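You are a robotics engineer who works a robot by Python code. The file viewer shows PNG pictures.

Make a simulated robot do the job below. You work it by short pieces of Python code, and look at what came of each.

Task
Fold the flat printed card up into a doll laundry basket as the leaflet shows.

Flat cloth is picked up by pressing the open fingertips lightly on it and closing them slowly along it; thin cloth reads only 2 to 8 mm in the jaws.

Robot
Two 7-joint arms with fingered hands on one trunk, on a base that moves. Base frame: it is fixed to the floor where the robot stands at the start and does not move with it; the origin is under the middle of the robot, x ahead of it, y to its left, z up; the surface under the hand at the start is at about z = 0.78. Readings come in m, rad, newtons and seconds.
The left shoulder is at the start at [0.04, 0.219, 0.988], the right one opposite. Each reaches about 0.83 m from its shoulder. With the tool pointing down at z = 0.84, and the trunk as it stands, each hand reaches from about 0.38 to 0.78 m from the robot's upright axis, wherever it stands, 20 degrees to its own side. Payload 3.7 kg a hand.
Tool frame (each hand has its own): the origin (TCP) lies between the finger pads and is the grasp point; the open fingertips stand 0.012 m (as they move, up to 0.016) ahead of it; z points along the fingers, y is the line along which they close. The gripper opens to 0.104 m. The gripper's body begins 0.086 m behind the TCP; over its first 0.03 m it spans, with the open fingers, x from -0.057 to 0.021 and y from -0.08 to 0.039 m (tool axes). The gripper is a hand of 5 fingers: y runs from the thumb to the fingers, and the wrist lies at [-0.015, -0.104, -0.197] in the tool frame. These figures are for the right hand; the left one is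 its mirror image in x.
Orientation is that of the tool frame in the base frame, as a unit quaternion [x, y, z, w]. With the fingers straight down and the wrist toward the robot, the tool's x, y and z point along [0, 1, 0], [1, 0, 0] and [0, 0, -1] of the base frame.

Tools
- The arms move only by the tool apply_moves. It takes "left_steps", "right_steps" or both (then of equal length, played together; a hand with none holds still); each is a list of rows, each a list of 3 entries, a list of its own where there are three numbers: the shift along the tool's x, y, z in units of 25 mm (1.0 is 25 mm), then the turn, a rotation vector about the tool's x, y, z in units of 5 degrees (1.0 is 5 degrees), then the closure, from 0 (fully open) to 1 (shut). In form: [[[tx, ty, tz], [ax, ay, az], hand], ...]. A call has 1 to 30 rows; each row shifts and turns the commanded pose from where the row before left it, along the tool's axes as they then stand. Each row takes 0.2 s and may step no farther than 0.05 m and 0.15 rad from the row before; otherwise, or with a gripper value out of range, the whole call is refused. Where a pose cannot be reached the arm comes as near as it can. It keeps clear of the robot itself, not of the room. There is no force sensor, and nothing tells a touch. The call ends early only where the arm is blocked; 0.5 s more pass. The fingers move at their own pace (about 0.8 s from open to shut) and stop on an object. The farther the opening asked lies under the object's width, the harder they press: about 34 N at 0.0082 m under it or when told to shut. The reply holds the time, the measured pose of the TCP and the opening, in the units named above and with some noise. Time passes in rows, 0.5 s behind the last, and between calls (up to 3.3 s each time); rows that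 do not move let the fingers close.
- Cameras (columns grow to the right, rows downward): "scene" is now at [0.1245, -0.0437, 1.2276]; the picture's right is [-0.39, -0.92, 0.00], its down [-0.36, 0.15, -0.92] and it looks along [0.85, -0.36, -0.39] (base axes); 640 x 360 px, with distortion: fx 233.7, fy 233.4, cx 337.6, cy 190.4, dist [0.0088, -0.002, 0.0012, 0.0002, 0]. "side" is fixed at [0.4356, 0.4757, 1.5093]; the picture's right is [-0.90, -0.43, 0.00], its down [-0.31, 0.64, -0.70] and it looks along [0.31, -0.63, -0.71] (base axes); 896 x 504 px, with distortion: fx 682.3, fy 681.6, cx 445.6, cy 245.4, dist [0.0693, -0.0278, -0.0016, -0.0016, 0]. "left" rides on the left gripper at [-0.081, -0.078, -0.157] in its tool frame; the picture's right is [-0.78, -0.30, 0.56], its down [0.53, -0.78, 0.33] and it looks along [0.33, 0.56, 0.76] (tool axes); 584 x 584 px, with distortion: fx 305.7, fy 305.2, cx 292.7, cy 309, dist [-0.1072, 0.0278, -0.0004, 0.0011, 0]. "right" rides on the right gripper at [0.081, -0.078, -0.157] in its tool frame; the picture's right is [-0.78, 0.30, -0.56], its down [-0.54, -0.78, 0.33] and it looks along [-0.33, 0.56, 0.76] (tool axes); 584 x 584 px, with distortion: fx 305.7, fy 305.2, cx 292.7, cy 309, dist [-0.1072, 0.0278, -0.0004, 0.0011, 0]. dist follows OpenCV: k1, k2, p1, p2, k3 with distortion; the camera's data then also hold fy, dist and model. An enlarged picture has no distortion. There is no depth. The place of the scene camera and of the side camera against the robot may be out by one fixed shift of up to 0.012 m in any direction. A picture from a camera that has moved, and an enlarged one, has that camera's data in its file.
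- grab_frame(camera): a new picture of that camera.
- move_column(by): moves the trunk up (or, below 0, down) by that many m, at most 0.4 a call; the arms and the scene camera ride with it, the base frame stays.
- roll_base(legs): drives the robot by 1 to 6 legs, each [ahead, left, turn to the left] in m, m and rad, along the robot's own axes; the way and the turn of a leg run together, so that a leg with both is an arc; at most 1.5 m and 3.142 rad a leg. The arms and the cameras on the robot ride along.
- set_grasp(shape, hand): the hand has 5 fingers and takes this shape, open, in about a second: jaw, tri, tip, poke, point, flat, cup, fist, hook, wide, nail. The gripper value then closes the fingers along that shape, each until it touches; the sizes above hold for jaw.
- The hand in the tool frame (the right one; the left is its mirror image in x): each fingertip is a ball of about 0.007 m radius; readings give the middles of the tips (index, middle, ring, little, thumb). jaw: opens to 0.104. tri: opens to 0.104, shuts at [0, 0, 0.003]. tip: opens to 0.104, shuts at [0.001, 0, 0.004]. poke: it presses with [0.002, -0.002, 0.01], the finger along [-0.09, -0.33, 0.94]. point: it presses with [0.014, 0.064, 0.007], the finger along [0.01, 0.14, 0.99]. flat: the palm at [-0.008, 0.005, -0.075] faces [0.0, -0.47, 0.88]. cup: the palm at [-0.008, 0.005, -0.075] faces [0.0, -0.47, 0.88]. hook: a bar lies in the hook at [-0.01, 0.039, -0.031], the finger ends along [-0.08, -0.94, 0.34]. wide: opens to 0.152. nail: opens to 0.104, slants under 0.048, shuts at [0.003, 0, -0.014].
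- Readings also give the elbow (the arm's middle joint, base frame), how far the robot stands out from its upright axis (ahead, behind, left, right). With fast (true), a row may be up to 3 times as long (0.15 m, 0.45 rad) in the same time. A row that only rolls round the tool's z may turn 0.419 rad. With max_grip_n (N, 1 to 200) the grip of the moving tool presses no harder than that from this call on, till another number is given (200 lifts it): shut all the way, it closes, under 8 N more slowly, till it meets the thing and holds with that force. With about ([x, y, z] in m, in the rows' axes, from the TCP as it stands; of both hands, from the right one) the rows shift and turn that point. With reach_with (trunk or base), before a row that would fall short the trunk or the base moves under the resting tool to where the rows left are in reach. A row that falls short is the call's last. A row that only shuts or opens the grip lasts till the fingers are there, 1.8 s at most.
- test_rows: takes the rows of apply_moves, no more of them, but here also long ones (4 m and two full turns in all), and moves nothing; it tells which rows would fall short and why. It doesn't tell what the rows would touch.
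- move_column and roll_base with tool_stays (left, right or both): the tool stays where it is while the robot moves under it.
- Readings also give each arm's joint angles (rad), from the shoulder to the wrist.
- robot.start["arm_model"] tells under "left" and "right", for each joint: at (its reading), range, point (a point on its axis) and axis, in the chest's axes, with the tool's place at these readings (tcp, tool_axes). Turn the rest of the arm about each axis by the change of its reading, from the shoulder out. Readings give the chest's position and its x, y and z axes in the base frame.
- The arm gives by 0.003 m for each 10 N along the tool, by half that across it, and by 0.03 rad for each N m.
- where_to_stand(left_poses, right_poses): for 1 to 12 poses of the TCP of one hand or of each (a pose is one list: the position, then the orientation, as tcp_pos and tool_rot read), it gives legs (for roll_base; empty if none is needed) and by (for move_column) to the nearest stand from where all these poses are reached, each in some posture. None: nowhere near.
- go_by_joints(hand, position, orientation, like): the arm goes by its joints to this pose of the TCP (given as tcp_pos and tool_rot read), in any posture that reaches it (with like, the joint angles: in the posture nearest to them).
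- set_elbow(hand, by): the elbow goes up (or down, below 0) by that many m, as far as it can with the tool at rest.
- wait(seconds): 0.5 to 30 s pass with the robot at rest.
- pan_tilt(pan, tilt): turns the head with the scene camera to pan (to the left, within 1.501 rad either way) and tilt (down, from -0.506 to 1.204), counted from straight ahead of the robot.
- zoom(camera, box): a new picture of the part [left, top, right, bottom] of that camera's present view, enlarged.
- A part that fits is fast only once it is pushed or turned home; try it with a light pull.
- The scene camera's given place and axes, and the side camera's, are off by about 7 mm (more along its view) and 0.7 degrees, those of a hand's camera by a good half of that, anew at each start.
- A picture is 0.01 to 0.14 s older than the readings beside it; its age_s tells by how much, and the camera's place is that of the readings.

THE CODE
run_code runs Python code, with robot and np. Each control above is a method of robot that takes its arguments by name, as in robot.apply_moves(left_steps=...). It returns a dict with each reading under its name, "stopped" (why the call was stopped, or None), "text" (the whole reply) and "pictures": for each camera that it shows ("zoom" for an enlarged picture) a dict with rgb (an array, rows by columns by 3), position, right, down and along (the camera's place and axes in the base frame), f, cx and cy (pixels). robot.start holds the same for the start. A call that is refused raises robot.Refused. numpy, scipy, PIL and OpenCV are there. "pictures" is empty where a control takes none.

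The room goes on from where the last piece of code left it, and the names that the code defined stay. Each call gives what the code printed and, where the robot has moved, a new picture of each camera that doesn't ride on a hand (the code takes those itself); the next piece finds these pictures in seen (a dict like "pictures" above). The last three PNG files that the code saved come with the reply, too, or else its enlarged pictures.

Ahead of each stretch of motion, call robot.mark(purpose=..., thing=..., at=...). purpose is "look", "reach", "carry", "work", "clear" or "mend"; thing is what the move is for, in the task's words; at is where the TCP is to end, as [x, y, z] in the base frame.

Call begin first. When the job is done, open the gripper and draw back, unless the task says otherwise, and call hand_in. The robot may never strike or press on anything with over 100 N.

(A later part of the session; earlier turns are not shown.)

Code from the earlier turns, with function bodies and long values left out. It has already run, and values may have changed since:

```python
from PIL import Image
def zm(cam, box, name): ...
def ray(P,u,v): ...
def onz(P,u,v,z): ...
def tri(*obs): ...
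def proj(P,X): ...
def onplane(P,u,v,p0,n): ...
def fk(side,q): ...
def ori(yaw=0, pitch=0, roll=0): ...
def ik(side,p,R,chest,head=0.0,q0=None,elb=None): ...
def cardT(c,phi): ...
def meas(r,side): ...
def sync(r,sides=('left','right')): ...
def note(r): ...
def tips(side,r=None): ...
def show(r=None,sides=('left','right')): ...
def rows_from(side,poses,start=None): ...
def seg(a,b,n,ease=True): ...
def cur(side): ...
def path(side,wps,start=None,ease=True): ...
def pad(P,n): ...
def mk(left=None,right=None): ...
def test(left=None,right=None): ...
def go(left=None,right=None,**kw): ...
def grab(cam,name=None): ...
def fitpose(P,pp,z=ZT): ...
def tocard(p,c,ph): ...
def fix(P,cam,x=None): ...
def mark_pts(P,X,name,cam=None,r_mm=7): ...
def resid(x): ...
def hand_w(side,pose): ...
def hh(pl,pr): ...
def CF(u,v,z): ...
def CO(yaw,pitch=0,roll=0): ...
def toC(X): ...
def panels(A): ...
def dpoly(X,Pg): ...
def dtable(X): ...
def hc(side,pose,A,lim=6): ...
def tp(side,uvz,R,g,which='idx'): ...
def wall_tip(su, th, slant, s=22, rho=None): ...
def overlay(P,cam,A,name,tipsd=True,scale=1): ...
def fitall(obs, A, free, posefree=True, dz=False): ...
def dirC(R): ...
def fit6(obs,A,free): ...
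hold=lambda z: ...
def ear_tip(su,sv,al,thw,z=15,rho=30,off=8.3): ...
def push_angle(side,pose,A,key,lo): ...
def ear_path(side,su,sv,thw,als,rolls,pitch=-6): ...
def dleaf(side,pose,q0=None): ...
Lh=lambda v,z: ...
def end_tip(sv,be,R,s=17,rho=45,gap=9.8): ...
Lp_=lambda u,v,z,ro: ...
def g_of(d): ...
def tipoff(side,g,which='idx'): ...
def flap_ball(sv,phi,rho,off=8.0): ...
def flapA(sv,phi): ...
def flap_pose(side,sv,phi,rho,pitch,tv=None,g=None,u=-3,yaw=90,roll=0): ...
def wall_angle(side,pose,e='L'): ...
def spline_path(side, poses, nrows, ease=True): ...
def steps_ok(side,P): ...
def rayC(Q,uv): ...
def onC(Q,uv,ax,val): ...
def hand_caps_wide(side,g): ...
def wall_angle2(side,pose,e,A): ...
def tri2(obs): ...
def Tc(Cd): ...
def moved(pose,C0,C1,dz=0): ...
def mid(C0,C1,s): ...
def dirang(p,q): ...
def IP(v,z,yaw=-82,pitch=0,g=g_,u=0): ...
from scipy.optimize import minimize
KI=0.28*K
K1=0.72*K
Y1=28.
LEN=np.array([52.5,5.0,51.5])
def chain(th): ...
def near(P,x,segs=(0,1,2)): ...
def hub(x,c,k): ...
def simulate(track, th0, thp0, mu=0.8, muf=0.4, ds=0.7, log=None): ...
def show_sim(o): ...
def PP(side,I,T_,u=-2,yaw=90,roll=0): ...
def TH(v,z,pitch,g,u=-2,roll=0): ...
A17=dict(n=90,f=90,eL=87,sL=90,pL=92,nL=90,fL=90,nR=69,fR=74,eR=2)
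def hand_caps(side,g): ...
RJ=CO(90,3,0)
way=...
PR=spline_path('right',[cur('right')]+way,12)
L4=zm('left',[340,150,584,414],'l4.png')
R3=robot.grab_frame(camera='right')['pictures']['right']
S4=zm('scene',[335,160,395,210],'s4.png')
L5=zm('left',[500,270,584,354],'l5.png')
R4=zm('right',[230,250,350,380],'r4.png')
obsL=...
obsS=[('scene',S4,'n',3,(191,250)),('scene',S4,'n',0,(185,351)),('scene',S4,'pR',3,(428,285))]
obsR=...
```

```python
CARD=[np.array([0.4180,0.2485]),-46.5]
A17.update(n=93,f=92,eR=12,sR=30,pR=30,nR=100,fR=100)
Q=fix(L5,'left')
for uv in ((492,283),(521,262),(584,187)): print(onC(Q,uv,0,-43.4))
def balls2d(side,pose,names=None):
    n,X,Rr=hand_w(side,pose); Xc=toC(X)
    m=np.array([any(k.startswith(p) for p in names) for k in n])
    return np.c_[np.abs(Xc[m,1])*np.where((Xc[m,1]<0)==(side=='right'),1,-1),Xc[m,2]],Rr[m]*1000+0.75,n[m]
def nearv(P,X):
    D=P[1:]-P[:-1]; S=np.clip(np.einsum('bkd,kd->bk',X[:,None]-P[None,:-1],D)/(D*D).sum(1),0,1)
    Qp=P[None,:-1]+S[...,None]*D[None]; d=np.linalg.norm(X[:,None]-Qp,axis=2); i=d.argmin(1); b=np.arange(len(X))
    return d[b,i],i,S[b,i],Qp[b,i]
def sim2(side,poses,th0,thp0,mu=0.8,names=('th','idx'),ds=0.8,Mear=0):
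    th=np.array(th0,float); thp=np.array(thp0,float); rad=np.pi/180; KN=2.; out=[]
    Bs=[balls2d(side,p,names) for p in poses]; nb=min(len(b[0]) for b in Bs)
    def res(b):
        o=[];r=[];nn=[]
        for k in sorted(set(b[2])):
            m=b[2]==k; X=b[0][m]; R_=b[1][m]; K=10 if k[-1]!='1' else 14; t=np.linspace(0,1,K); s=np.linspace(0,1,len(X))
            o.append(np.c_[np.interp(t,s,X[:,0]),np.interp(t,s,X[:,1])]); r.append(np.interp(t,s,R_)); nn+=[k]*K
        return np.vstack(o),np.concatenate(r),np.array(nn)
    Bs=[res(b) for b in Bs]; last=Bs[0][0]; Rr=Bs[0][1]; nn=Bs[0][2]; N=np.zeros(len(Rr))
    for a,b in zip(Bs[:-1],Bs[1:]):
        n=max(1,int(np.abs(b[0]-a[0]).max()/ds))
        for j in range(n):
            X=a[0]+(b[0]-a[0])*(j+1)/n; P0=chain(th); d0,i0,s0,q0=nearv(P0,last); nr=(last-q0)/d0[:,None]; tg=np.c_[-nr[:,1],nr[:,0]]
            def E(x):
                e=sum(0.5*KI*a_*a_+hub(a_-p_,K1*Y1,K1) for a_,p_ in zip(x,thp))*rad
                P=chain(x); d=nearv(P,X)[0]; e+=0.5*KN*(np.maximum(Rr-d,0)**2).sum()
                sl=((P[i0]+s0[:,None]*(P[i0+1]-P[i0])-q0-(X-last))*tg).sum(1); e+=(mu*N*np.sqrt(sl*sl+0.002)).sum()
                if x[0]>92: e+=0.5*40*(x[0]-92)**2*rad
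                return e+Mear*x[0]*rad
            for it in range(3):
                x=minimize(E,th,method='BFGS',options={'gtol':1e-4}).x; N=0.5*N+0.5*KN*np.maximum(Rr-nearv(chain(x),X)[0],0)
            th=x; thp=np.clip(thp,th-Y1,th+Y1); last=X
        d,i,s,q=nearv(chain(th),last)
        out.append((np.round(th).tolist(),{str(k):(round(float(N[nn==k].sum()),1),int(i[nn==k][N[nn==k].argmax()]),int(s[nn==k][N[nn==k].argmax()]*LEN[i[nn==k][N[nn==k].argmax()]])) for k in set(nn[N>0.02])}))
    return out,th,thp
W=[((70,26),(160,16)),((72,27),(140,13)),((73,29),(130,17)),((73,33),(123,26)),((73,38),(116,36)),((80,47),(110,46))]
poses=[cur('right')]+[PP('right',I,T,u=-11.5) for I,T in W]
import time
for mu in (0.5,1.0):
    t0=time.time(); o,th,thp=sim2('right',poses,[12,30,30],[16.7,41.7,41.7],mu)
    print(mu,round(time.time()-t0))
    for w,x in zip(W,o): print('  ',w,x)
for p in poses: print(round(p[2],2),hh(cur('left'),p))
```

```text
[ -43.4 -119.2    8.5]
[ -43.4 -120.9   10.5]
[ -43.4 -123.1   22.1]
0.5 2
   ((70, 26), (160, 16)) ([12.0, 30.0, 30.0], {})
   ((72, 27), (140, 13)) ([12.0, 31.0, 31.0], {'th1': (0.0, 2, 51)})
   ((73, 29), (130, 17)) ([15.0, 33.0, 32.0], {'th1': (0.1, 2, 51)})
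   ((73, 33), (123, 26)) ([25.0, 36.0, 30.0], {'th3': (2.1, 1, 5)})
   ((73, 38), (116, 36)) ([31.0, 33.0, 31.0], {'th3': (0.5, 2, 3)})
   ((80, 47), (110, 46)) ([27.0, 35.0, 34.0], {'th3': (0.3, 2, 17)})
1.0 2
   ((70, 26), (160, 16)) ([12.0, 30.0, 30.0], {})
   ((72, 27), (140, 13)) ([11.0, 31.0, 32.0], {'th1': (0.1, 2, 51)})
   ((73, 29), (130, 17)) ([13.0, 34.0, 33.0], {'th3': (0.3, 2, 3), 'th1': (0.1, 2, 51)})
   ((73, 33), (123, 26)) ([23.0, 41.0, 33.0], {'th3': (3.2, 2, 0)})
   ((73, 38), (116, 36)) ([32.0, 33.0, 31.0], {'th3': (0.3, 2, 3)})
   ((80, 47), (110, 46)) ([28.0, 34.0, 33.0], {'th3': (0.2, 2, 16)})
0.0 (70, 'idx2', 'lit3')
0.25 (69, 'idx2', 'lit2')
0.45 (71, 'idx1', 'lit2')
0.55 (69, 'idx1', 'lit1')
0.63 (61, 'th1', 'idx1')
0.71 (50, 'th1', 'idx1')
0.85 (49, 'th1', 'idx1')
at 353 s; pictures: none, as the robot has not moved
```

```python
def sim3(side,poses,th0,thp0,mu=0.8,names=('th','idx'),ds=0.8,off=(0,0),Fs=2.5):
    th=np.r_[np.array(th0,float),0.]; thp=np.array(thp0,float); rad=np.pi/180; KN=3.; out=[]
    def res(b):
        o=[];r=[];nn=[]
        for k in sorted(set(b[2])):
            m=b[2]==k; X=b[0][m]; R_=b[1][m]; K=8 if k[-1]!='1' else 14; t=np.linspace(0,1,K); s=np.linspace(0,1,len(X))
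            o.append(np.c_[np.interp(t,s,X[:,0]),np.interp(t,s,X[:,1])]+off); r.append(np.interp(t,s,R_)); nn+=[k]*K
        return np.vstack(o),np.concatenate(r),np.array(nn)
    ch=lambda x:chain(x[:3])-np.array([x[3],0])
    Bs=[res(balls2d(side,p,names)) for p in poses]; last=Bs[0][0]; Rr=Bs[0][1]; nn=Bs[0][2]; N=np.zeros(len(Rr))
    for a,b in zip(Bs[:-1],Bs[1:]):
        n=max(1,int(np.abs(b[0]-a[0]).max()/ds))
        for j in range(n):
            X=a[0]+(b[0]-a[0])*(j+1)/n; P0=ch(th); d0,i0,s0,q0=nearv(P0,last); nr=(last-q0)/d0[:,None]; tg=np.c_[-nr[:,1],nr[:,0]]
            def E(x):
                e=sum(0.5*KI*a_*a_+hub(a_-p_,K1*Y1,K1) for a_,p_ in zip(x[:3],thp))*rad
                P=ch(x); d=nearv(P,X)[0]; e+=0.5*KN*(np.maximum(Rr-d,0)**2).sum()
                sl=((P[i0]+s0[:,None]*(P[i0+1]-P[i0])-q0-(X-last))*tg).sum(1); e+=(mu*N*np.sqrt(sl*sl+0.001)).sum()
                if x[0]>92: e+=0.5*40*(x[0]-92)**2*rad
                return e+Fs*np.sqrt((x[3]-th[3])**2+1e-5)
            for it in range(5):
                x=minimize(E,th,method='BFGS',options={'gtol':1e-4}).x; N=0.5*N+0.5*KN*np.maximum(Rr-nearv(ch(x),X)[0],0)
            th=x; thp=np.clip(thp,th[:3]-Y1,th[:3]+Y1); last=X
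        d,i,s,q=nearv(ch(th),last)
        out.append((np.round(th).astype(int).tolist(),{str(k):(round(float(N[nn==k].sum()),1),int(i[nn==k][N[nn==k].argmax()]),int(s[nn==k][N[nn==k].argmax()]*LEN[i[nn==k][N[nn==k].argmax()]])) for k in set(nn[N>0.02])}))
    return out,th,thp
W=[((73,27),(140,9)),((74,27),(126.5,8)),((74,28),(123,13)),((74,29),(118,19)),((74,30),(111,23)),((73,34),(103,26))]
poses=[PP('right',(70,26),(160,12),u=-11.5)]+[PP('right',I,T,u=-11.5) for I,T in W]
for mu,off in ((0.8,(0,0)),(1.2,(0,0)),(1.0,(2,1.5)),(1.0,(-2,1.5))):
    o,th,thp=sim3('right',poses,[12,30,30],[16.7,41.7,41.7],mu,off=off)
    print(mu,off)
    for w,x in zip(W,o): print('  ',w,x)
```

```text
0.8 (0, 0)
   ((73, 27), (140, 9)) ([12, 30, 30, 0], {})
   ((74, 27), (126.5, 8)) ([14, 30, 30, 0], {'th3': (0.1, 1, 5)})
   ((74, 28), (123, 13)) ([20, 33, 30, 0], {'th3': (0.9, 1, 5)})
   ((74, 29), (118, 19)) ([26, 31, 30, 0], {'th3': (0.3, 1, 5)})
   ((74, 30), (111, 23)) ([31, 34, 30, 0], {'th3': (1.1, 1, 5)})
   ((73, 34), (103, 26)) ([37, 31, 30, 0], {'th3': (1.1, 0, 52)})
1.2 (0, 0)
   ((73, 27), (140, 9)) ([12, 30, 30, 0], {})
   ((74, 27), (126.5, 8)) ([14, 32, 30, 0], {'th3': (0.6, 1, 5)})
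   ((74, 28), (123, 13)) ([19, 36, 30, 0], {'th3': (1.9, 1, 5)})
   ((74, 29), (118, 19)) ([26, 31, 30, 0], {'th3': (0.2, 1, 5)})
   ((74, 30), (111, 23)) ([30, 35, 30, 0], {'th3': (2.0, 1, 5)})
   ((73, 34), (103, 26)) ([32, 33, 30, 4], {'th3': (1.8, 1, 2)})
1.0 (2, 1.5)
   ((73, 27), (140, 9)) ([12, 30, 30, 0], {})
   ((74, 27), (126.5, 8)) ([13, 30, 30, 0], {'th3': (0.1, 1, 5)})
   ((74, 28), (123, 13)) ([18, 34, 30, 0], {'th3': (1.6, 1, 5)})
   ((74, 29), (118, 19)) ([24, 31, 30, 0], {'th3': (0.2, 1, 5)})
   ((74, 30), (111, 23)) ([29, 35, 30, 0], {'th3': (1.6, 1, 5)})
   ((73, 34), (103, 26)) ([35, 32, 30, 0], {'th3': (1.4, 1, 1)})
1.0 (-2, 1.5)
   ((73, 27), (140, 9)) ([12, 31, 31, 0], {})
   ((74, 27), (126.5, 8)) ([17, 35, 30, 0], {'th3': (1.8, 1, 5)})
   ((74, 28), (123, 13)) ([23, 33, 30, 0], {'th3': (0.7, 1, 5)})
   ((74, 29), (118, 19)) ([29, 31, 30, 0], {'th3': (0.3, 1, 5)})
   ((74, 30), (111, 23)) ([34, 33, 30, 0], {'th3': (1.3, 1, 4)})
   ((73, 34), (103, 26)) ([39, 30, 30, 0], {'th3': (1.4, 1, 0)})
at 353 s; pictures: none, as the robot has not moved
```

```python
W=[((71,26),(172,15)),((72,26),(156,12)),((73,27),(142,9.5)),((74,27),(133,9)),((74,27),(128.5,9)),((74,27),(126,10)),((74,28),(123.5,13.5)),((74,28),(121,17)),((74,29),(118.5,20)),((74,30),(115.5,22.5)),((74,31),(112,24.5)),((74,32),(108.5,26.5))]
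PR=[PP('right',I,T,u=-11.5) for I,T in W]
l0=cur('left'); PL=[(l0[0],l0[1],0.335)]
for b in PR: print(round(b[2],2),hh(cur('left'),b),hc('right',b,A17).get('table'))
print(steps_ok('right',PR))
robot.mark(purpose='work',thing='right end wall (fold up)',at=[float(x) for x in PR[-1][0]])
r=go(PL,PR,max_grip_n=6)
show(); print(toC(tips('right')))
S3=zm('scene',[280,140,410,220],'s3.png')
L4=zm('left',[340,150,584,414],'l4.png')
R4=zm('right',[200,200,400,420],'r4.png')
```

```text
0.15 (71, 'idx2', 'lit3') None
0.3 (72, 'idx2', 'lit2') None
0.43 (74, 'idx1', 'lit2') ('th3', 4.4)
0.52 (75, 'idx1', 'lit2') ('th3', 2.7)
0.56 (75, 'idx1', 'lit2') ('th3', 2.7)
0.58 (75, 'th1', 'idx1') ('th3', 3.7)
0.62 (72, 'th1', 'idx1') None
0.65 (68, 'idx1', 'lit1') None
0.69 (65, 'idx1', 'lit1') None
0.72 (62, 'palm', 'ring1') None
0.76 (59, 'palm', 'ring1') None
0.8 (57, 'palm', 'ring1') None
[0.008 0.083]
t 356.5 stopped None chest [-0.0411, 0.4631, 1.0716] base [-0.0398, 0.4617, -0.539]
left tcp [0.4328 0.2625 0.8154] err mm [3.  0.4 1.9] rot err [0.1 0.1 0. ] w 0.1019 q [0.955, 0.524, -1.011, 1.915, 0.604, -1.473, 0.831] elb [0.3824, 0.6323, 0.9188]
   tips tool [[-0.0056, 0.0589, 0.0033], [0.0106, 0.0535, 0.0037], [0.0275, 0.0511, 0.0003], [0.0429, 0.0555, -0.0179], [-0.0002, -0.0603, 0.0012]]
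   idx,thumb world [0.4698 0.2162 0.814 ] [0.3908 0.3057 0.8123]
right tcp [0.3418 0.1949 0.8144] err mm [-1.7  1.2 -0.3] rot err [ 0.1 -0.4 -0.2] w 0.0173 q [1.295, 0.712, -1.461, 1.777, 1.604, -0.764, -0.354] elb [-0.0134, -0.0371, 1.0052]
   tips tool [[0.0059, 0.0118, 0.003], [-0.011, 0.0161, 0.0033], [-0.027, 0.0106, 0.0005], [-0.042, 0.0119, -0.0116], [0.0016, -0.0138, 0.0016]]
   idx,thumb world [0.3466 0.2075 0.8134] [0.331  0.1869 0.8106]
[[ -19.4243  -80.0151   31.8596]
 [  -2.5097  -75.7871   32.3195]
 [  13.4627  -81.7315   34.2265]
 [  28.4238  -82.4905   46.4203]
 [ -15.2108 -105.5137   29.0523]]
at 357 s; pictures: scene, side, s3.png, l4.png, r4.png
```

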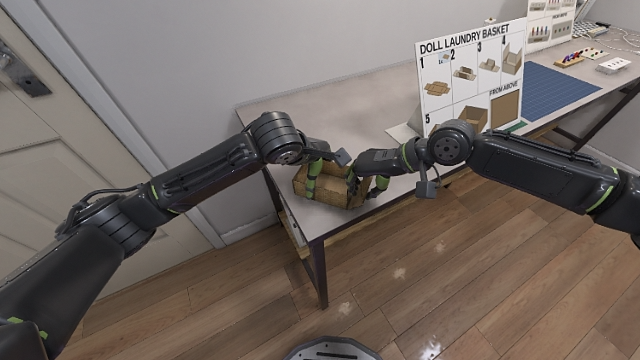

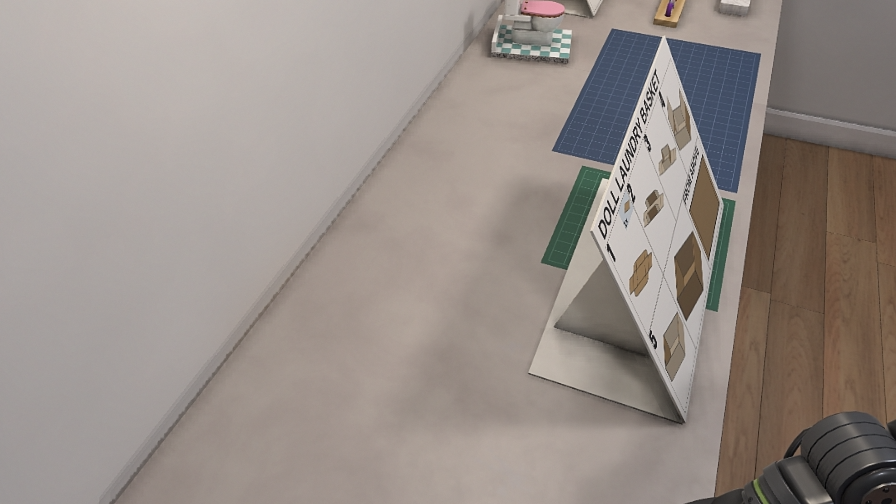

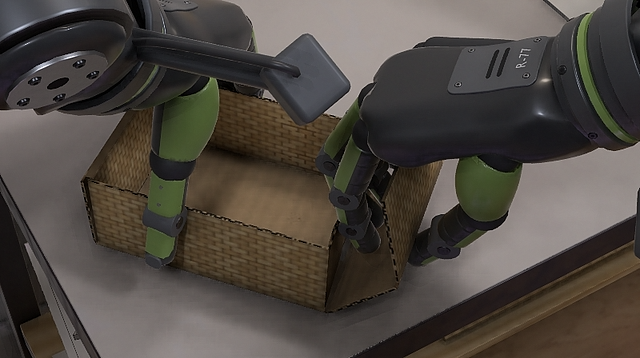

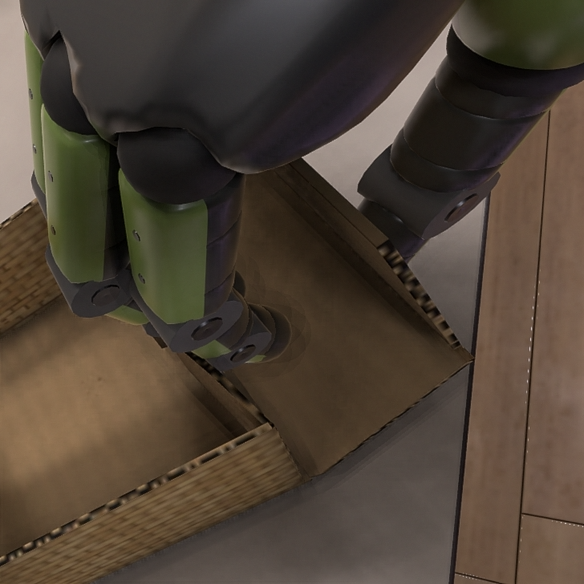

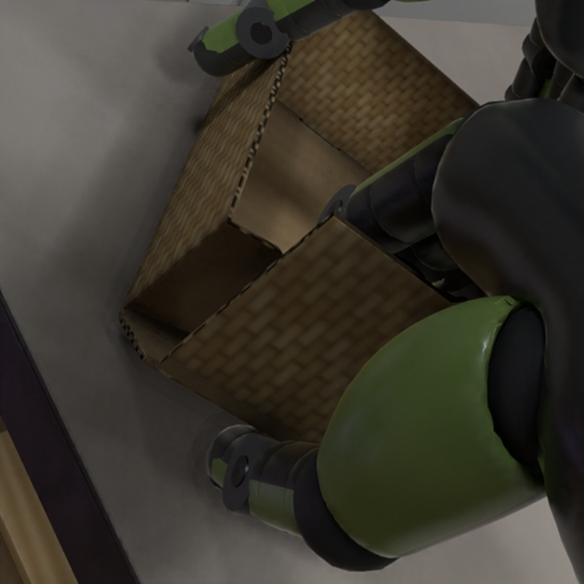

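```python
L5=zm('left',[490,275,570,355],'l5.png')
R5=zm('right',[232,305,292,365],'r5.png')
S5=zm('scene',[342,185,372,208],'s5.png')
```

```text
at 357 s; pictures: l5.png, r5.png, s5.png
```

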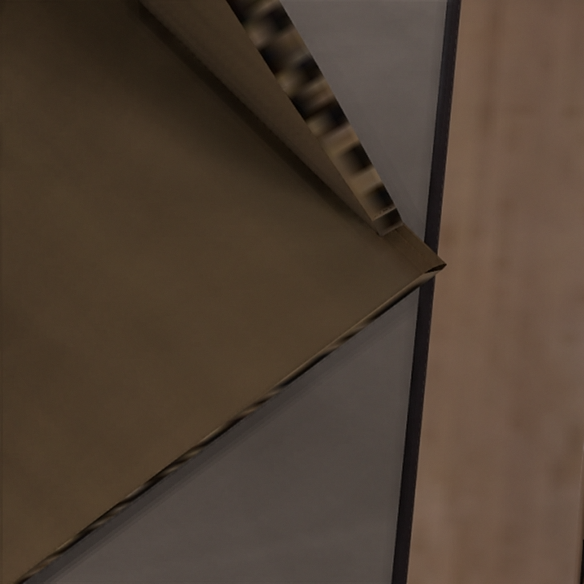

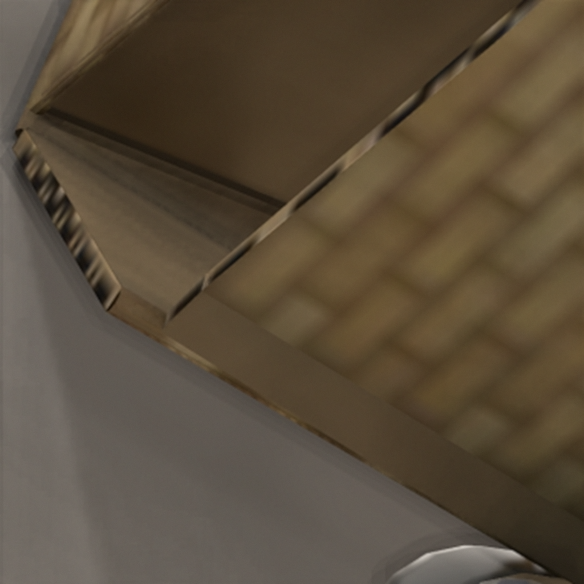

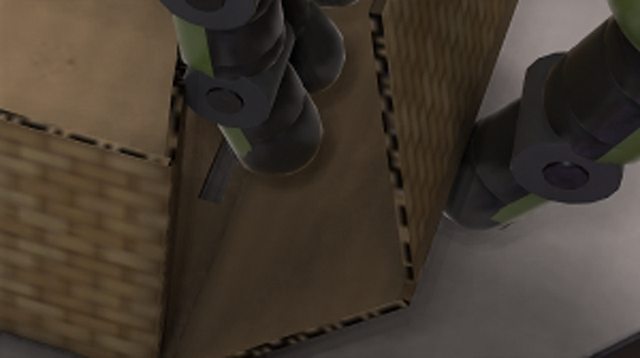

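```python
W=[((72,40),(104.5,28.5)),((68,50),(101,31)),((57,57),(97,34.5)),((43,61),(91,38)),((29,66),(85,41)),((18,74),(80,42)),((14,85),(77.5,42)),((19,93),(77,42)),((30,91),(77,42))]
poses=[cur('right')]+[PP('right',I,T,u=-11.5) for I,T in W]
o,th,thp=sim3('right',poses,[44,58,2],[30,80.5,2.8],0.8)
for w,x,p in zip(W,o,poses[1:]):
    d=np.array(w[1])-np.array(w[0])
    print(w,round(np.degrees(np.arctan2(-d[1],d[0]))),round(p[2],2),x,np.round(chain(x[0][:3])[3]),hh(cur('left'),p),dleaf('right',p))
PR=spline_path('right',poses,20); print(steps_ok('right',PR))
print(robot.test_rows(**mk(None,PR))['text'])
```

```text
((72, 40), (104.5, 28.5)) 19 0.81 ([38, 58, 2, 0], {'th3': (0.8, 0, 52)}) [101.  88.] (62, 'th1', 'idx1') (166, np.float64(0.0), np.float64(1.78), np.float64(-0.63))
((68, 50), (101, 31)) 30 0.77 ([44, 58, 2, 0], {'th3': (0.6, 0, 52)}) [92. 91.] (64, 'th1', 'idx2') (162, np.float64(0.0), np.float64(1.78), np.float64(-0.57))
((57, 57), (97, 34.5)) 29 0.68 ([55, 58, 2, 0], {'th3': (0.9, 0, 46)}) [74. 94.] (55, 'th1', 'idx2') (164, np.float64(0.0), np.float64(1.78), np.float64(-0.56))
((43, 61), (91, 38)) 26 0.6 ([67, 53, -3, 0], {'idx1': (1.3, 2, 51), 'th3': (3.5, 0, 44), 'idx2': (0.8, 2, 51)}) [62. 98.] (41, 'palm', 'ring1') (168, np.float64(0.0), np.float64(1.77), np.float64(-0.58))
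((29, 66), (85, 41)) 24 0.52 ([76, 52, -3, 0], {'th3': (1.5, 0, 44), 'idx2': (0.1, 2, 51)}) [48. 96.] (28, 'palm', 'ring1') (170, np.float64(0.0), np.float64(1.76), np.float64(-0.59))
((18, 74), (80, 42)) 27 0.45 ([83, 53, -2, 0], {'th3': (1.6, 0, 43), 'idx2': (0.1, 2, 51)}) [35. 92.] (19, 'palm', 'ring2') (169, np.float64(0.0), np.float64(1.75), np.float64(-0.56))
((14, 85), (77.5, 42)) 34 0.38 ([87, 57, 2, 0], {'th3': (1.3, 0, 43)}) [24. 83.] (15, 'palm', 'ring2') (166, np.float64(0.0), np.float64(1.75), np.float64(-0.53))
((19, 93), (77, 42)) 41 0.38 ([87, 57, 2, 0], {'th3': (1.4, 0, 42)}) [24. 83.] (17, 'th1', 'idx3') (162, np.float64(0.0), np.float64(1.74), np.float64(-0.55))
((30, 91), (77, 42)) 46 0.46 ([87, 57, 2, 0], {'th3': (1.4, 0, 42)}) [24. 83.] (27, 'th1', 'idx3') (158, np.float64(0.0), np.float64(1.72), np.float64(-0.59))
[0.008 0.06 ]
every row is in reach
right fingertips at the last pose, as now bent (base frame): [[0.374, 0.233, 0.859], [0.387, 0.221, 0.861], [0.396, 0.208, 0.863], [0.401, 0.192, 0.872], [0.362, 0.213, 0.838]]
at 357 s; pictures: scene, side
```

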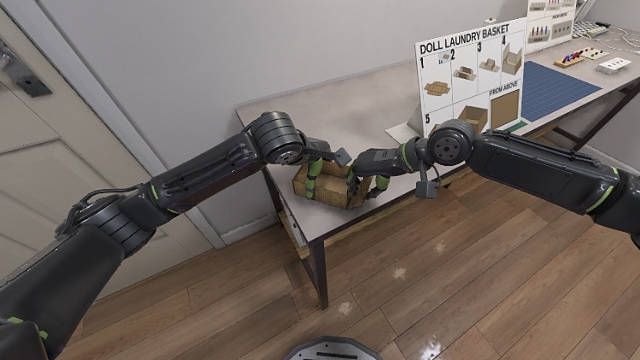

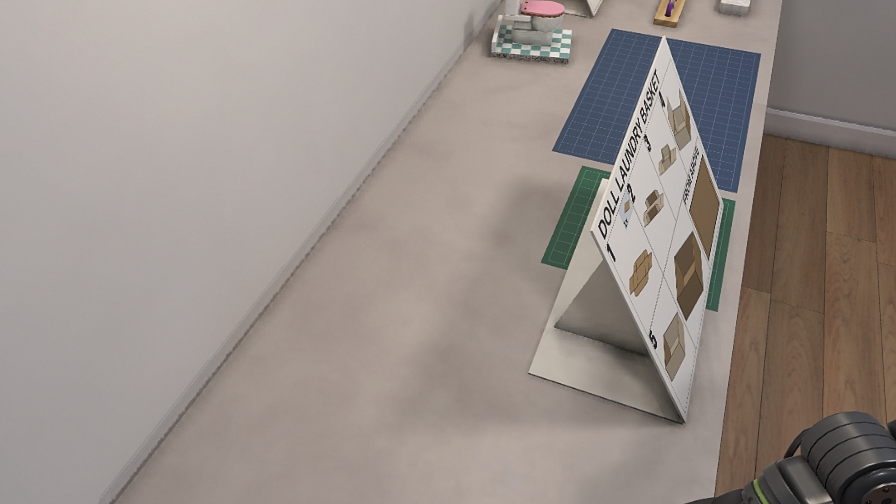

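```python
W=[((72,41),(104.5,28)),((66,51),(102.5,29.5)),((52,56),(100,32)),((36,57),(95,35.5)),((23,61),(88,39.5)),((16,71),(81,42)),((14.5,84),(77.5,42)),((20,93),(76.5,42)),((30,91),(76.5,42))]
poses=[cur('right')]+[PP('right',I,T,u=-11.5) for I,T in W]
o,th,thp=sim3('right',poses,[44,58,2],[30,80.5,2.8],0.8)
for w,x,p in zip(W,o,poses[1:]):
    d=np.array(w[1])-np.array(w[0])
    print(w,round(np.degrees(np.arctan2(-d[1],d[0]))),round(p[2],2),x,np.round(chain(x[0][:3])[3]),hh(cur('left'),p),hc('right',p,dict(A17,eR=0,sR=0,pR=0,nR=90,fR=90),4))
PR=spline_path('right',poses,20); print(steps_ok('right',PR))
# thumb track along the interpolated path
for b in PR: print(np.round(toC(b[0]+b[1]@tipoff('right',b[2],'idx'))[1:]),np.round(toC(b[0]+b[1]@tipoff('right',b[2],'th'))[1:],1),end=' | ')
```

```text
((72, 41), (104.5, 28)) 22 0.8 ([38, 58, 2, 0], {'th3': (0.6, 0, 52)}) [101.  88.] (63, 'th1', 'idx1') {'nR': ('idx3', -3.3), 'fR': ('ring3', -0.4)}
((66, 51), (102.5, 29.5)) 30 0.72 ([44, 58, 2, 0], {'th3': (0.7, 0, 52)}) [92. 91.] (64, 'th1', 'idx2') {}
((52, 56), (100, 32)) 27 0.59 ([55, 58, 2, 0], {'th3': (0.9, 0, 45)}) [74. 94.] (52, 'palm', 'ring1') {}
((36, 57), (95, 35.5)) 20 0.51 ([63, 58, 2, 0], {'th3': (0.9, 0, 50)}) [61. 94.] (35, 'palm', 'ring1') {}
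((23, 61), (88, 39.5)) 18 0.46 ([73, 58, 2, 0], {'th3': (1.2, 0, 44)}) [44. 91.] (22, 'palm', 'ring1') {}
((16, 71), (81, 42)) 24 0.43 ([82, 58, 2, 0], {'th3': (1.3, 0, 43)}) [30. 86.] (17, 'palm', 'ring2') {}
((14.5, 84), (77.5, 42)) 34 0.39 ([87, 58, 2, 0], {'th3': (1.3, 0, 43)}) [23. 83.] (16, 'palm', 'ring2') {}
((20, 93), (76.5, 42)) 42 0.39 ([88, 58, 2, 0], {'th3': (1.4, 0, 42)}) [22. 82.] (18, 'th1', 'idx3') {}
((30, 91), (76.5, 42)) 46 0.47 ([88, 58, 2, 0], {'th3': (1.4, 0, 42)}) [22. 82.] (27, 'th1', 'idx3') {}
[0.009 0.069]
[-74.  33.] [-108.2   26.6] | [-74.  35.] [-107.7   26.7] | [-73.  37.] [-106.8   27. ] | [-73.  39.] [-105.7   27.5] | [-72.  42.] [-104.3   28.3] | [-70.  45.] [-103.5   29. ] | [-67.  50.] [-102.7   29.4] | [-56.  55.] [-100.9   31.2] | [-45.  57.] [-98.1  33.1] | [-35.  57.] [-94.6  35.5] | [-25.  60.] [-88.8  38.6] | [-18.  67.] [-83.2  40.9] | [-15.  73.] [-80.3  42.1] | [-14.  79.] [-78.9  42.1] | [-14.  83.] [-77.7  41.9] | [-16.  87.] [-76.7  42.2] | [-18.  91.] [-76.4  42.5] | [-20.  93.] [-76.4  41.8] | [-25.  93.] [-76.4  41.6] | [-30.  91.] [-76.4  41.9] |
at 357 s; pictures: none, as the robot has not moved
```

```python
W=W[:6]+[((14,84),(77.5,42)),((17,94),(77,42))]
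poses=[cur('right')]+[PP('right',I,T,u=-11.5) for I,T in W]
PR=spline_path('right',poses,18); print(steps_ok('right',PR))
robot.mark(purpose='work',thing='right end wall (fold up)',at=[float(x) for x in PR[-1][0]])
r=go(None,PR)
show(); print(toC(tips('right')))
S3=zm('scene',[280,140,410,220],'s3.png')
L3=robot.grab_frame(camera='left')['pictures']['left']; Image.fromarray(L3['rgb']).save('l3.png')
R4=zm('right',[180,200,400,440],'r4.png')
```

```text
[0.009 0.073]
t 362.1 stopped None chest [-0.0411, 0.4618, 1.073] base [-0.0398, 0.4617, -0.539]
left tcp [0.4327 0.2625 0.8152] err mm [2.9 0.4 1.7] rot err [0.2 0.2 0.1] w 0.0984 q [0.953, 0.524, -1.012, 1.913, 0.606, -1.473, 0.829] elb [0.3834, 0.6309, 0.9171]
   tips tool [[-0.0056, 0.0561, 0.0028], [0.0104, 0.0543, 0.004], [0.0285, 0.0524, -0.0003], [0.0434, 0.0569, -0.019], [-0.0002, -0.0603, 0.0012]]
   idx,thumb world [0.4677 0.2182 0.8141] [0.3907 0.3057 0.8122]
right tcp [0.3729 0.2248 0.8504] err mm [-2.3  1.1 -1.9] rot err [-0.   0.2  0. ] w 0.0652 q [0.904, 0.712, -1.115, 1.751, 2.035, -0.483, -0.977] elb [-0.047, -0.0165, 0.9269]
   tips tool [[0.0064, 0.0404, 0.0043], [-0.0107, 0.0403, 0.0041], [-0.0279, 0.0411, 0.0], [-0.0425, 0.0412, -0.012], [-0.0006, -0.0406, 0.0035]]
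   idx,thumb world [0.3928 0.2524 0.8735] [0.3526 0.2048 0.8213]
[[-20.2199 -15.6057  92.0085]
 [ -3.1196 -15.7982  92.0502]
 [ 14.0915 -17.8523  95.6349]
 [ 28.7216 -25.5919 104.7579]
 [-13.3066 -77.5197  39.7639]]
at 362 s; pictures: scene, side, s3.png, l3.png, r4.png
```

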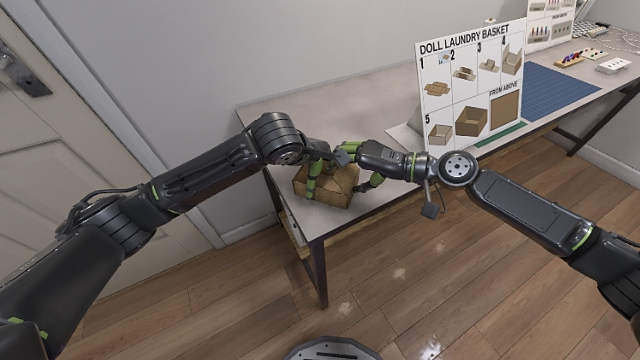

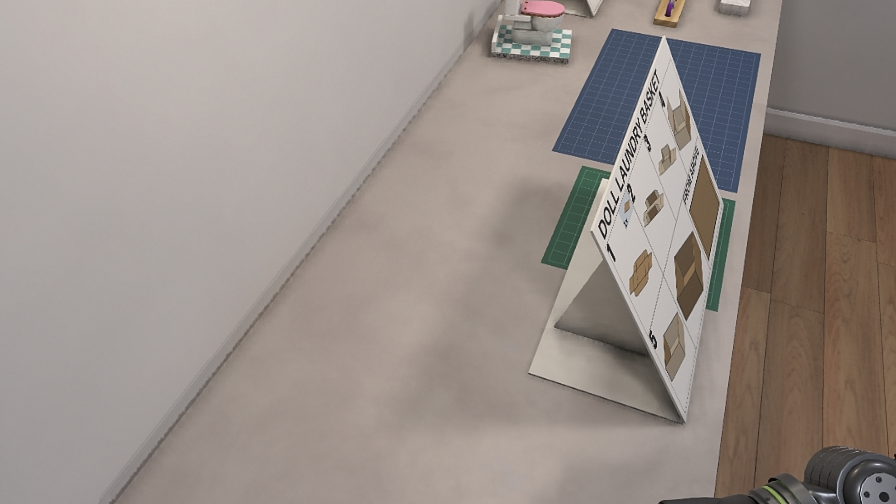

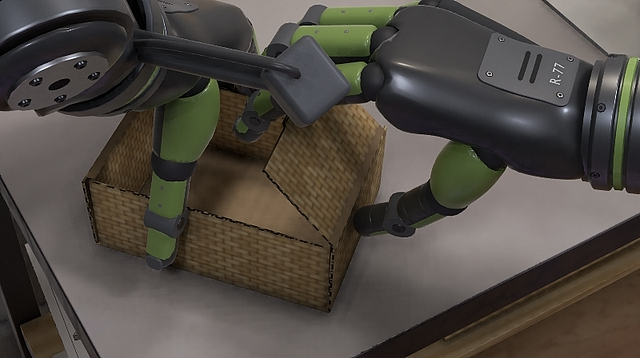

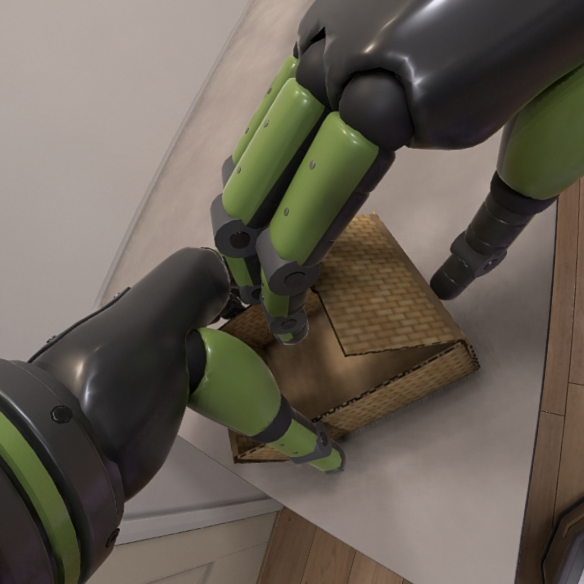

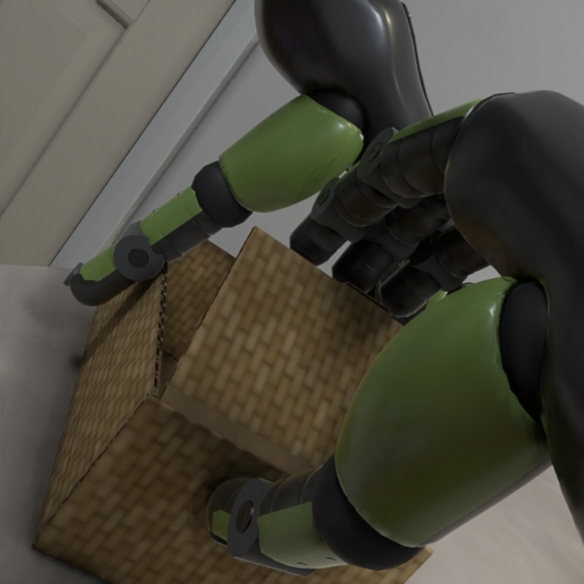

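```python
obsL=[('left',L3,'pR',3,(345,355)),('left',L3,'pR',0,(459,341)),('left',L3,'eR',3,(468,340)),('left',L3,'eR',0,(478,368)),('left',L3,'floor',3,(235,462))]
obsS=[('scene',S3,'pR',3,(263,171)),('scene',S3,'eR',0,(328,312)),('scene',S3,'floor',3,(96,243)),('scene',S3,'eR',3,(332,248))]
obsR=[('right',R4,'pR',3,(255,228)),('right',R4,'pR',0,(170,383)),('right',R4,'eR',3,(151,397)),('right',R4,'eR',0,(34,547))]
A17.update(eR=86,sR=58,pR=2,nR=88,fR=88)
fitall(obsL,A17,['eR','sR']); fitall(obsR,A17,['eR','sR'])
C,B=fitall(obsL+obsS+obsR,A17,['eR','sR'])
print(tri2([('left',L3,(345,355)),('scene',S3,(263,171)),('right',R4,(255,228))]) if 0 else tri2([('scene',S3,(263,171)),('right',R4,(255,228))]))
print(panels(dict(A17,**B))['pR'])
```

```text
pose [429.6027 254.9658 -49.0131] {'eR': 70.7, 'sR': 67.2} res [  0.8   0.3  -1.   -0.6   0.9   1.9 -17.5   8.   28.1  -5. ]
pose [417.3954 249.9497 -44.7656] {'eR': 92.0, 'sR': 38.0} res [ 0.   0.  -0.1  0.1 -0.3 -0.2  0.3  0.1]
pose [423.3121 250.5173 -47.9372] {'eR': 82.3, 'sR': 50.0} res [-0.4 -2.  -3.2 -1.3 -1.6  1.4 -8.6  3.3 35.  -5.4  0.4  1.4 -7.3 -0.3 -3.  -3.5 -0.7  4.3  0.4  2.6 -0.5  1.4 -0.8  1.   1.9 -6. ]
(array([-40.5, -30.1,  92.3]), [0.7, 0.7])
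[[-43.4    -71.106   54.4789]
 [ 43.4    -71.106   54.4789]
 [ 40.4    -36.5352  89.9064]
 [-40.4    -36.5352  89.9064]]
at 362 s; pictures: none, as the robot has not moved
```

```python
R5=zm('right',[270,280,360,350],'r5.png')
L5=zm('left',[255,245,375,365],'l5.png')
S5=zm('scene',[320,152,360,182],'s5.png')
```

```text
at 362 s; pictures: r5.png, l5.png, s5.png
```

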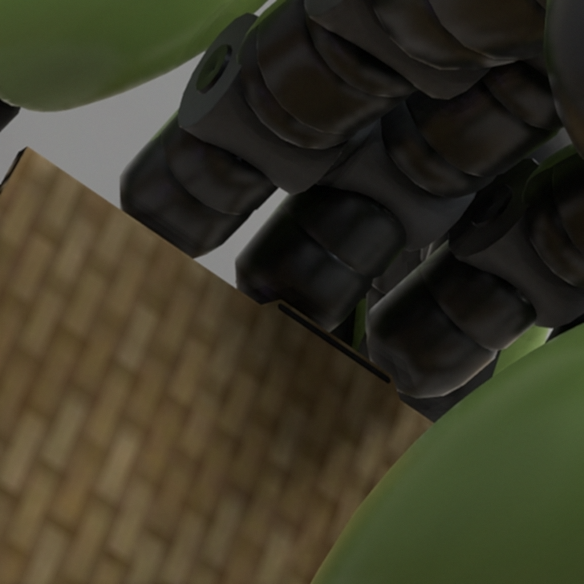

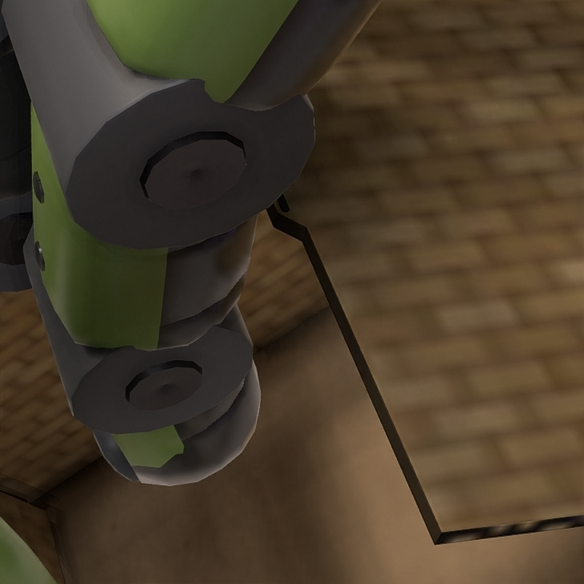

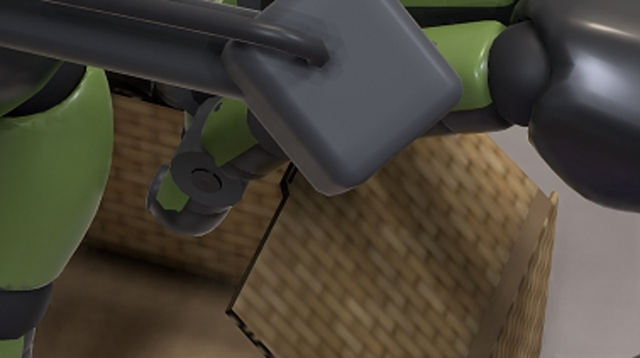

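```python
W=[((21,103),(77,43.5)),((29,107),(77,44.5)),((39,102.5),(77,45)),((45,92),(77,45)),((43,81),(76.5,45)),((38,70),(76.5,45)),((34,61.5),(76.5,45))]
poses=[cur('right')]+[PP('right',I,T,u=-11.5) for I,T in W]
for w,p in zip(W,poses[1:]):
    d=np.array(w[1])-np.array(w[0]); print(w,round(np.degrees(np.arctan2(-d[1],d[0]))),round(p[2],2),hh(cur('left'),p),dleaf('right',p),hc('right',p,dict(A17,eR=88,sR=42,pR=0),4))
PR=spline_path('right',poses,18); print(steps_ok('right',PR))
for b in PR: print(np.round(toC(b[0]+b[1]@tipoff('right',b[2],'idx'))[1:]),np.round(toC(b[0]+b[1]@tipoff('right',b[2],'th'))[1:],1),end=' | ')
t=robot.test_rows(**mk(None,PR))['text']; print(t)
if t.startswith('every row is in reach'):
    robot.mark(purpose='work',thing='right inner flap (roll over the ears)',at=[float(x) for x in PR[-1][0]])
    r=go(None,PR)
    show(); print(toC(tips('right')))
    S3=zm('scene',[280,140,410,220],'s3.png')
    L3=robot.grab_frame(camera='left')['pictures']['left']; Image.fromarray(L3['rgb']).save('l3.png')
    L5=zm('left',[425,310,495,380],'l5.png')
```

```text
((21, 103), (77, 43.5)) 47 0.34 (15, 'palm', 'ring3') (159, np.float64(0.0), np.float64(1.73), np.float64(-0.52)) {'eR': ('th3', -0.2), 'sR': ('th3', 2.9)}
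((29, 107), (77, 44.5)) 52 0.36 (21, 'palm', 'mid3') (155, np.float64(0.0), np.float64(1.7), np.float64(-0.58)) {'eR': ('th3', -0.2), 'sR': ('th3', 2.2)}
((39, 102.5), (77, 45)) 57 0.45 (32, 'palm', 'mid3') (151, np.float64(0.0), np.float64(1.68), np.float64(-0.63)) {'eR': ('th3', -0.3), 'sR': ('th3', 2.0), 'pR': ('mid3', 1.8)}
((45, 92), (77, 45)) 56 0.56 (40, 'th1', 'idx3') (150, np.float64(0.0), np.float64(1.68), np.float64(-0.64)) {'eR': ('th3', -0.2), 'sR': ('th3', 2.0), 'pR': ('mid3', -1.3)}
((43, 81), (76.5, 45)) 47 0.64 (41, 'th1', 'idx3') (157, np.float64(0.0), np.float64(1.72), np.float64(-0.55)) {'eR': ('th3', 0.9), 'sR': ('th3', 3.8), 'pR': ('idx3', -6.8)}
((38, 70), (76.5, 45)) 33 0.68 (35, 'th1', 'idx2') (165, np.float64(0.0), np.float64(1.76), np.float64(-0.51)) {'eR': ('th3', 2.9), 'pR': ('ring3', -7.7)}
((34, 61.5), (76.5, 45)) 21 0.68 (26, 'palm', 'ring1') (172, np.float64(0.0), np.float64(1.75), np.float64(-0.66)) {'eR': ('th3', 3.5), 'pR': ('ring2', -9.6)}
[0.005 0.066]
[-18.  97.] [-77.   42.5] | [-19. 101.] [-77.   43.1] | [-22. 104.] [-76.9  43.5] | [-26. 106.] [-76.8  44.2] | [-31. 107.] [-77.   44.5] | [-40. 101.] [-77.   45.1] | [-45.  92.] [-76.9  44.9] | [-45.  86.] [-76.6  45. ] | [-43.  82.] [-76.4  45. ] | [-42.  79.] [-76.5  44.8] | [-41.  76.] [-76.5  44.9] | [-40.  73.] [-76.4  44.9] | [-38.  71.] [-76.4  45. ] | [-37.  68.] [-76.5  44.9] | [-36.  66.] [-76.5  44.9] | [-35.  64.] [-76.5  44.9] | [-35.  63.] [-76.5  44.9] | [-34.  61.] [-76.5  44.9] | every row is in reach
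right fingertips at the last pose, as now bent (base frame): [[0.392, 0.25, 0.848], [0.404, 0.237, 0.848], [0.415, 0.225, 0.853], [0.423, 0.211, 0.864], [0.342, 0.193, 0.82]]
t 366.1 stopped None chest [-0.0415, 0.462, 1.0697] base [-0.0398, 0.4617, -0.539]
left tcp [0.4322 0.2615 0.8154] err mm [ 2.4 -0.6  1.9] rot err [-0.   0.1  0. ] w 0.1006 q [0.956, 0.524, -1.009, 1.916, 0.606, -1.475, 0.831] elb [0.3813, 0.6313, 0.9144]
   tips tool [[-0.0066, 0.0582, 0.0028], [0.0106, 0.0535, 0.0047], [0.0279, 0.0558, 0.001], [0.0432, 0.0593, -0.0215], [-0.0001, -0.0615, 0.0014]]
   idx,thumb world [0.468  0.215  0.8146] [0.3894 0.3056 0.8119]
right tcp [0.3679 0.2186 0.8376] err mm [-1.6  0.3 -0.8] rot err [ 0.  -0.2 -0.1] w 0.0331 q [1.265, 0.7, -1.438, 1.77, 1.709, -0.579, -0.456] elb [-0.0101, -0.0331, 0.9968]
   tips tool [[0.0064, 0.0222, 0.0042], [-0.0106, 0.0242, 0.0034], [-0.0281, 0.0173, 0.0005], [-0.0433, 0.0214, -0.0124], [0.0005, -0.0228, 0.0024]]
   idx,thumb world [0.3796 0.2385 0.8418] [0.3528 0.205  0.8271]
[[-19.1546 -34.704   60.2646]
 [ -2.1533 -33.1702  61.7615]
 [ 15.3299 -40.691   61.9737]
 [ 30.5092 -41.6041  75.5019]
 [-13.3282 -77.2821  45.5606]]
at 366 s; pictures: scene, side, s3.png, l3.png, l5.png
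```

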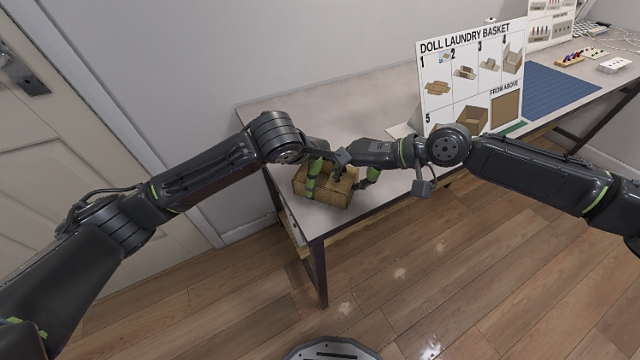

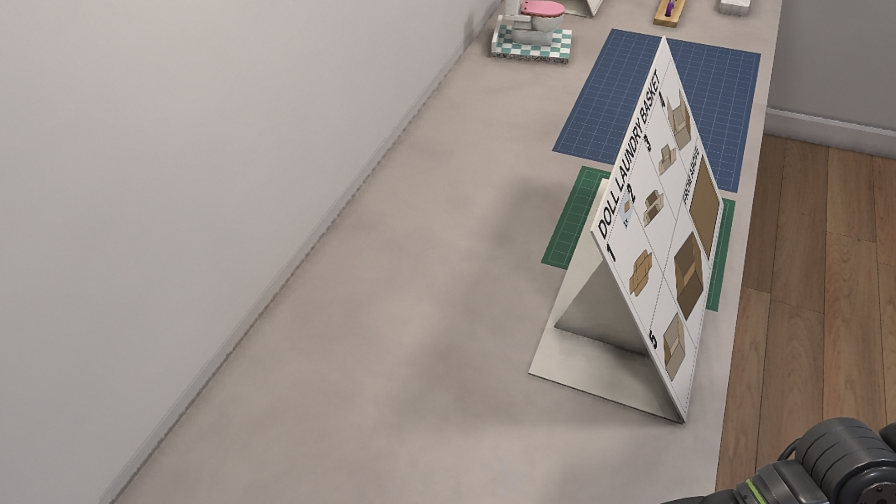

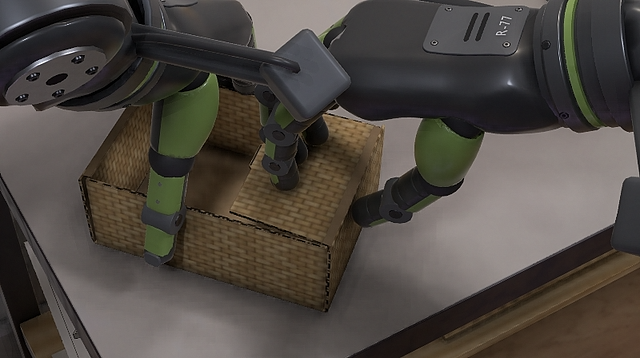

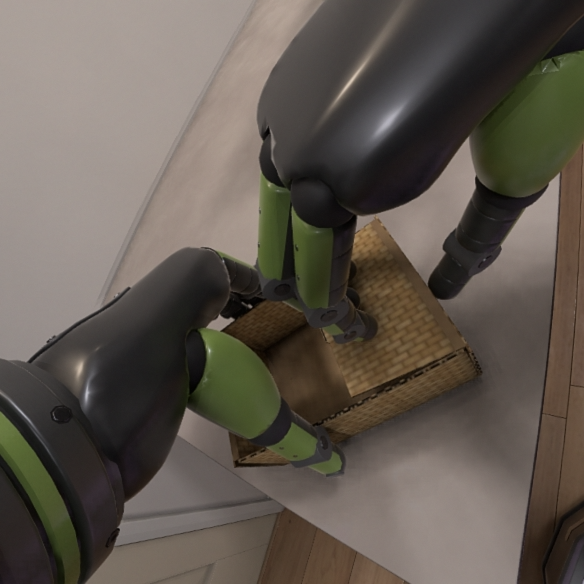

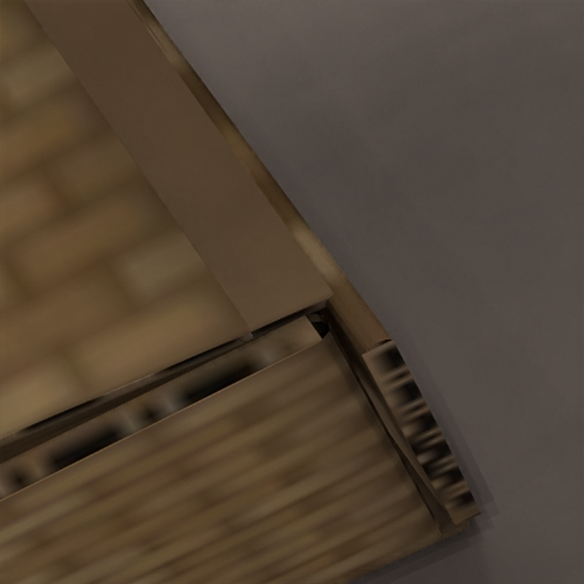

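```python
l0=cur('left')
W=[((34,53),(76.5,44)),((34.5,45),(76.5,41)),((37,38),(76.5,37))]
poses=[cur('right')]+[PP('right',I,T,u=-11.5) for I,T in W]
for w,p in zip(W,poses[1:]):
    d=np.array(w[1])-np.array(w[0]); print(w,round(np.degrees(np.arctan2(-d[1],d[0]))),round(p[2],2),hh(l0,p),dleaf('right',p))
robot.mark(purpose='work',thing='right inner flap (roll over the ears)',at=[float(x) for x in poses[-1][0]])
r=go([(l0[0],l0[1],0.30),(l0[0],l0[1],0.265)],None)
L5=zm('left',[425,310,495,380],'l5.png')
L4=zm('left',[300,190,520,410],'l4.png')
show(sides=('left',))
```

```text
((34, 53), (76.5, 44)) 12 0.71 (20, 'palm', 'ring1') (176, np.float64(0.0), np.float64(1.72), np.float64(-0.71))
((34.5, 45), (76.5, 41)) 5 0.72 (14, 'palm', 'ring1') (179, np.float64(0.0), np.float64(1.69), np.float64(-0.81))
((37, 38), (76.5, 37)) 1 0.75 (11, 'palm', 'ring1') (180, np.float64(0.0), np.float64(1.66), np.float64(-0.86))
t 368.1 stopped None chest [-0.0414, 0.4619, 1.0697] base [-0.0398, 0.4617, -0.539]
left tcp [0.4312 0.2629 0.8143] err mm [1.4 0.8 0.8] rot err [0.2 0.3 0.2] w 0.1081 q [0.956, 0.522, -1.011, 1.915, 0.607, -1.478, 0.831] elb [0.3813, 0.6313, 0.9144]
   tips tool [[-0.0057, 0.0593, 0.0013], [0.0106, 0.063, 0.0025], [0.028, 0.0631, -0.0016], [0.0424, 0.0616, -0.0222], [0.0003, -0.0639, -0.0005]]
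   idx,thumb world [0.4684 0.2164 0.8148] [0.3869 0.3089 0.8129]
at 368 s; pictures: scene, side, l5.png, l4.png
```

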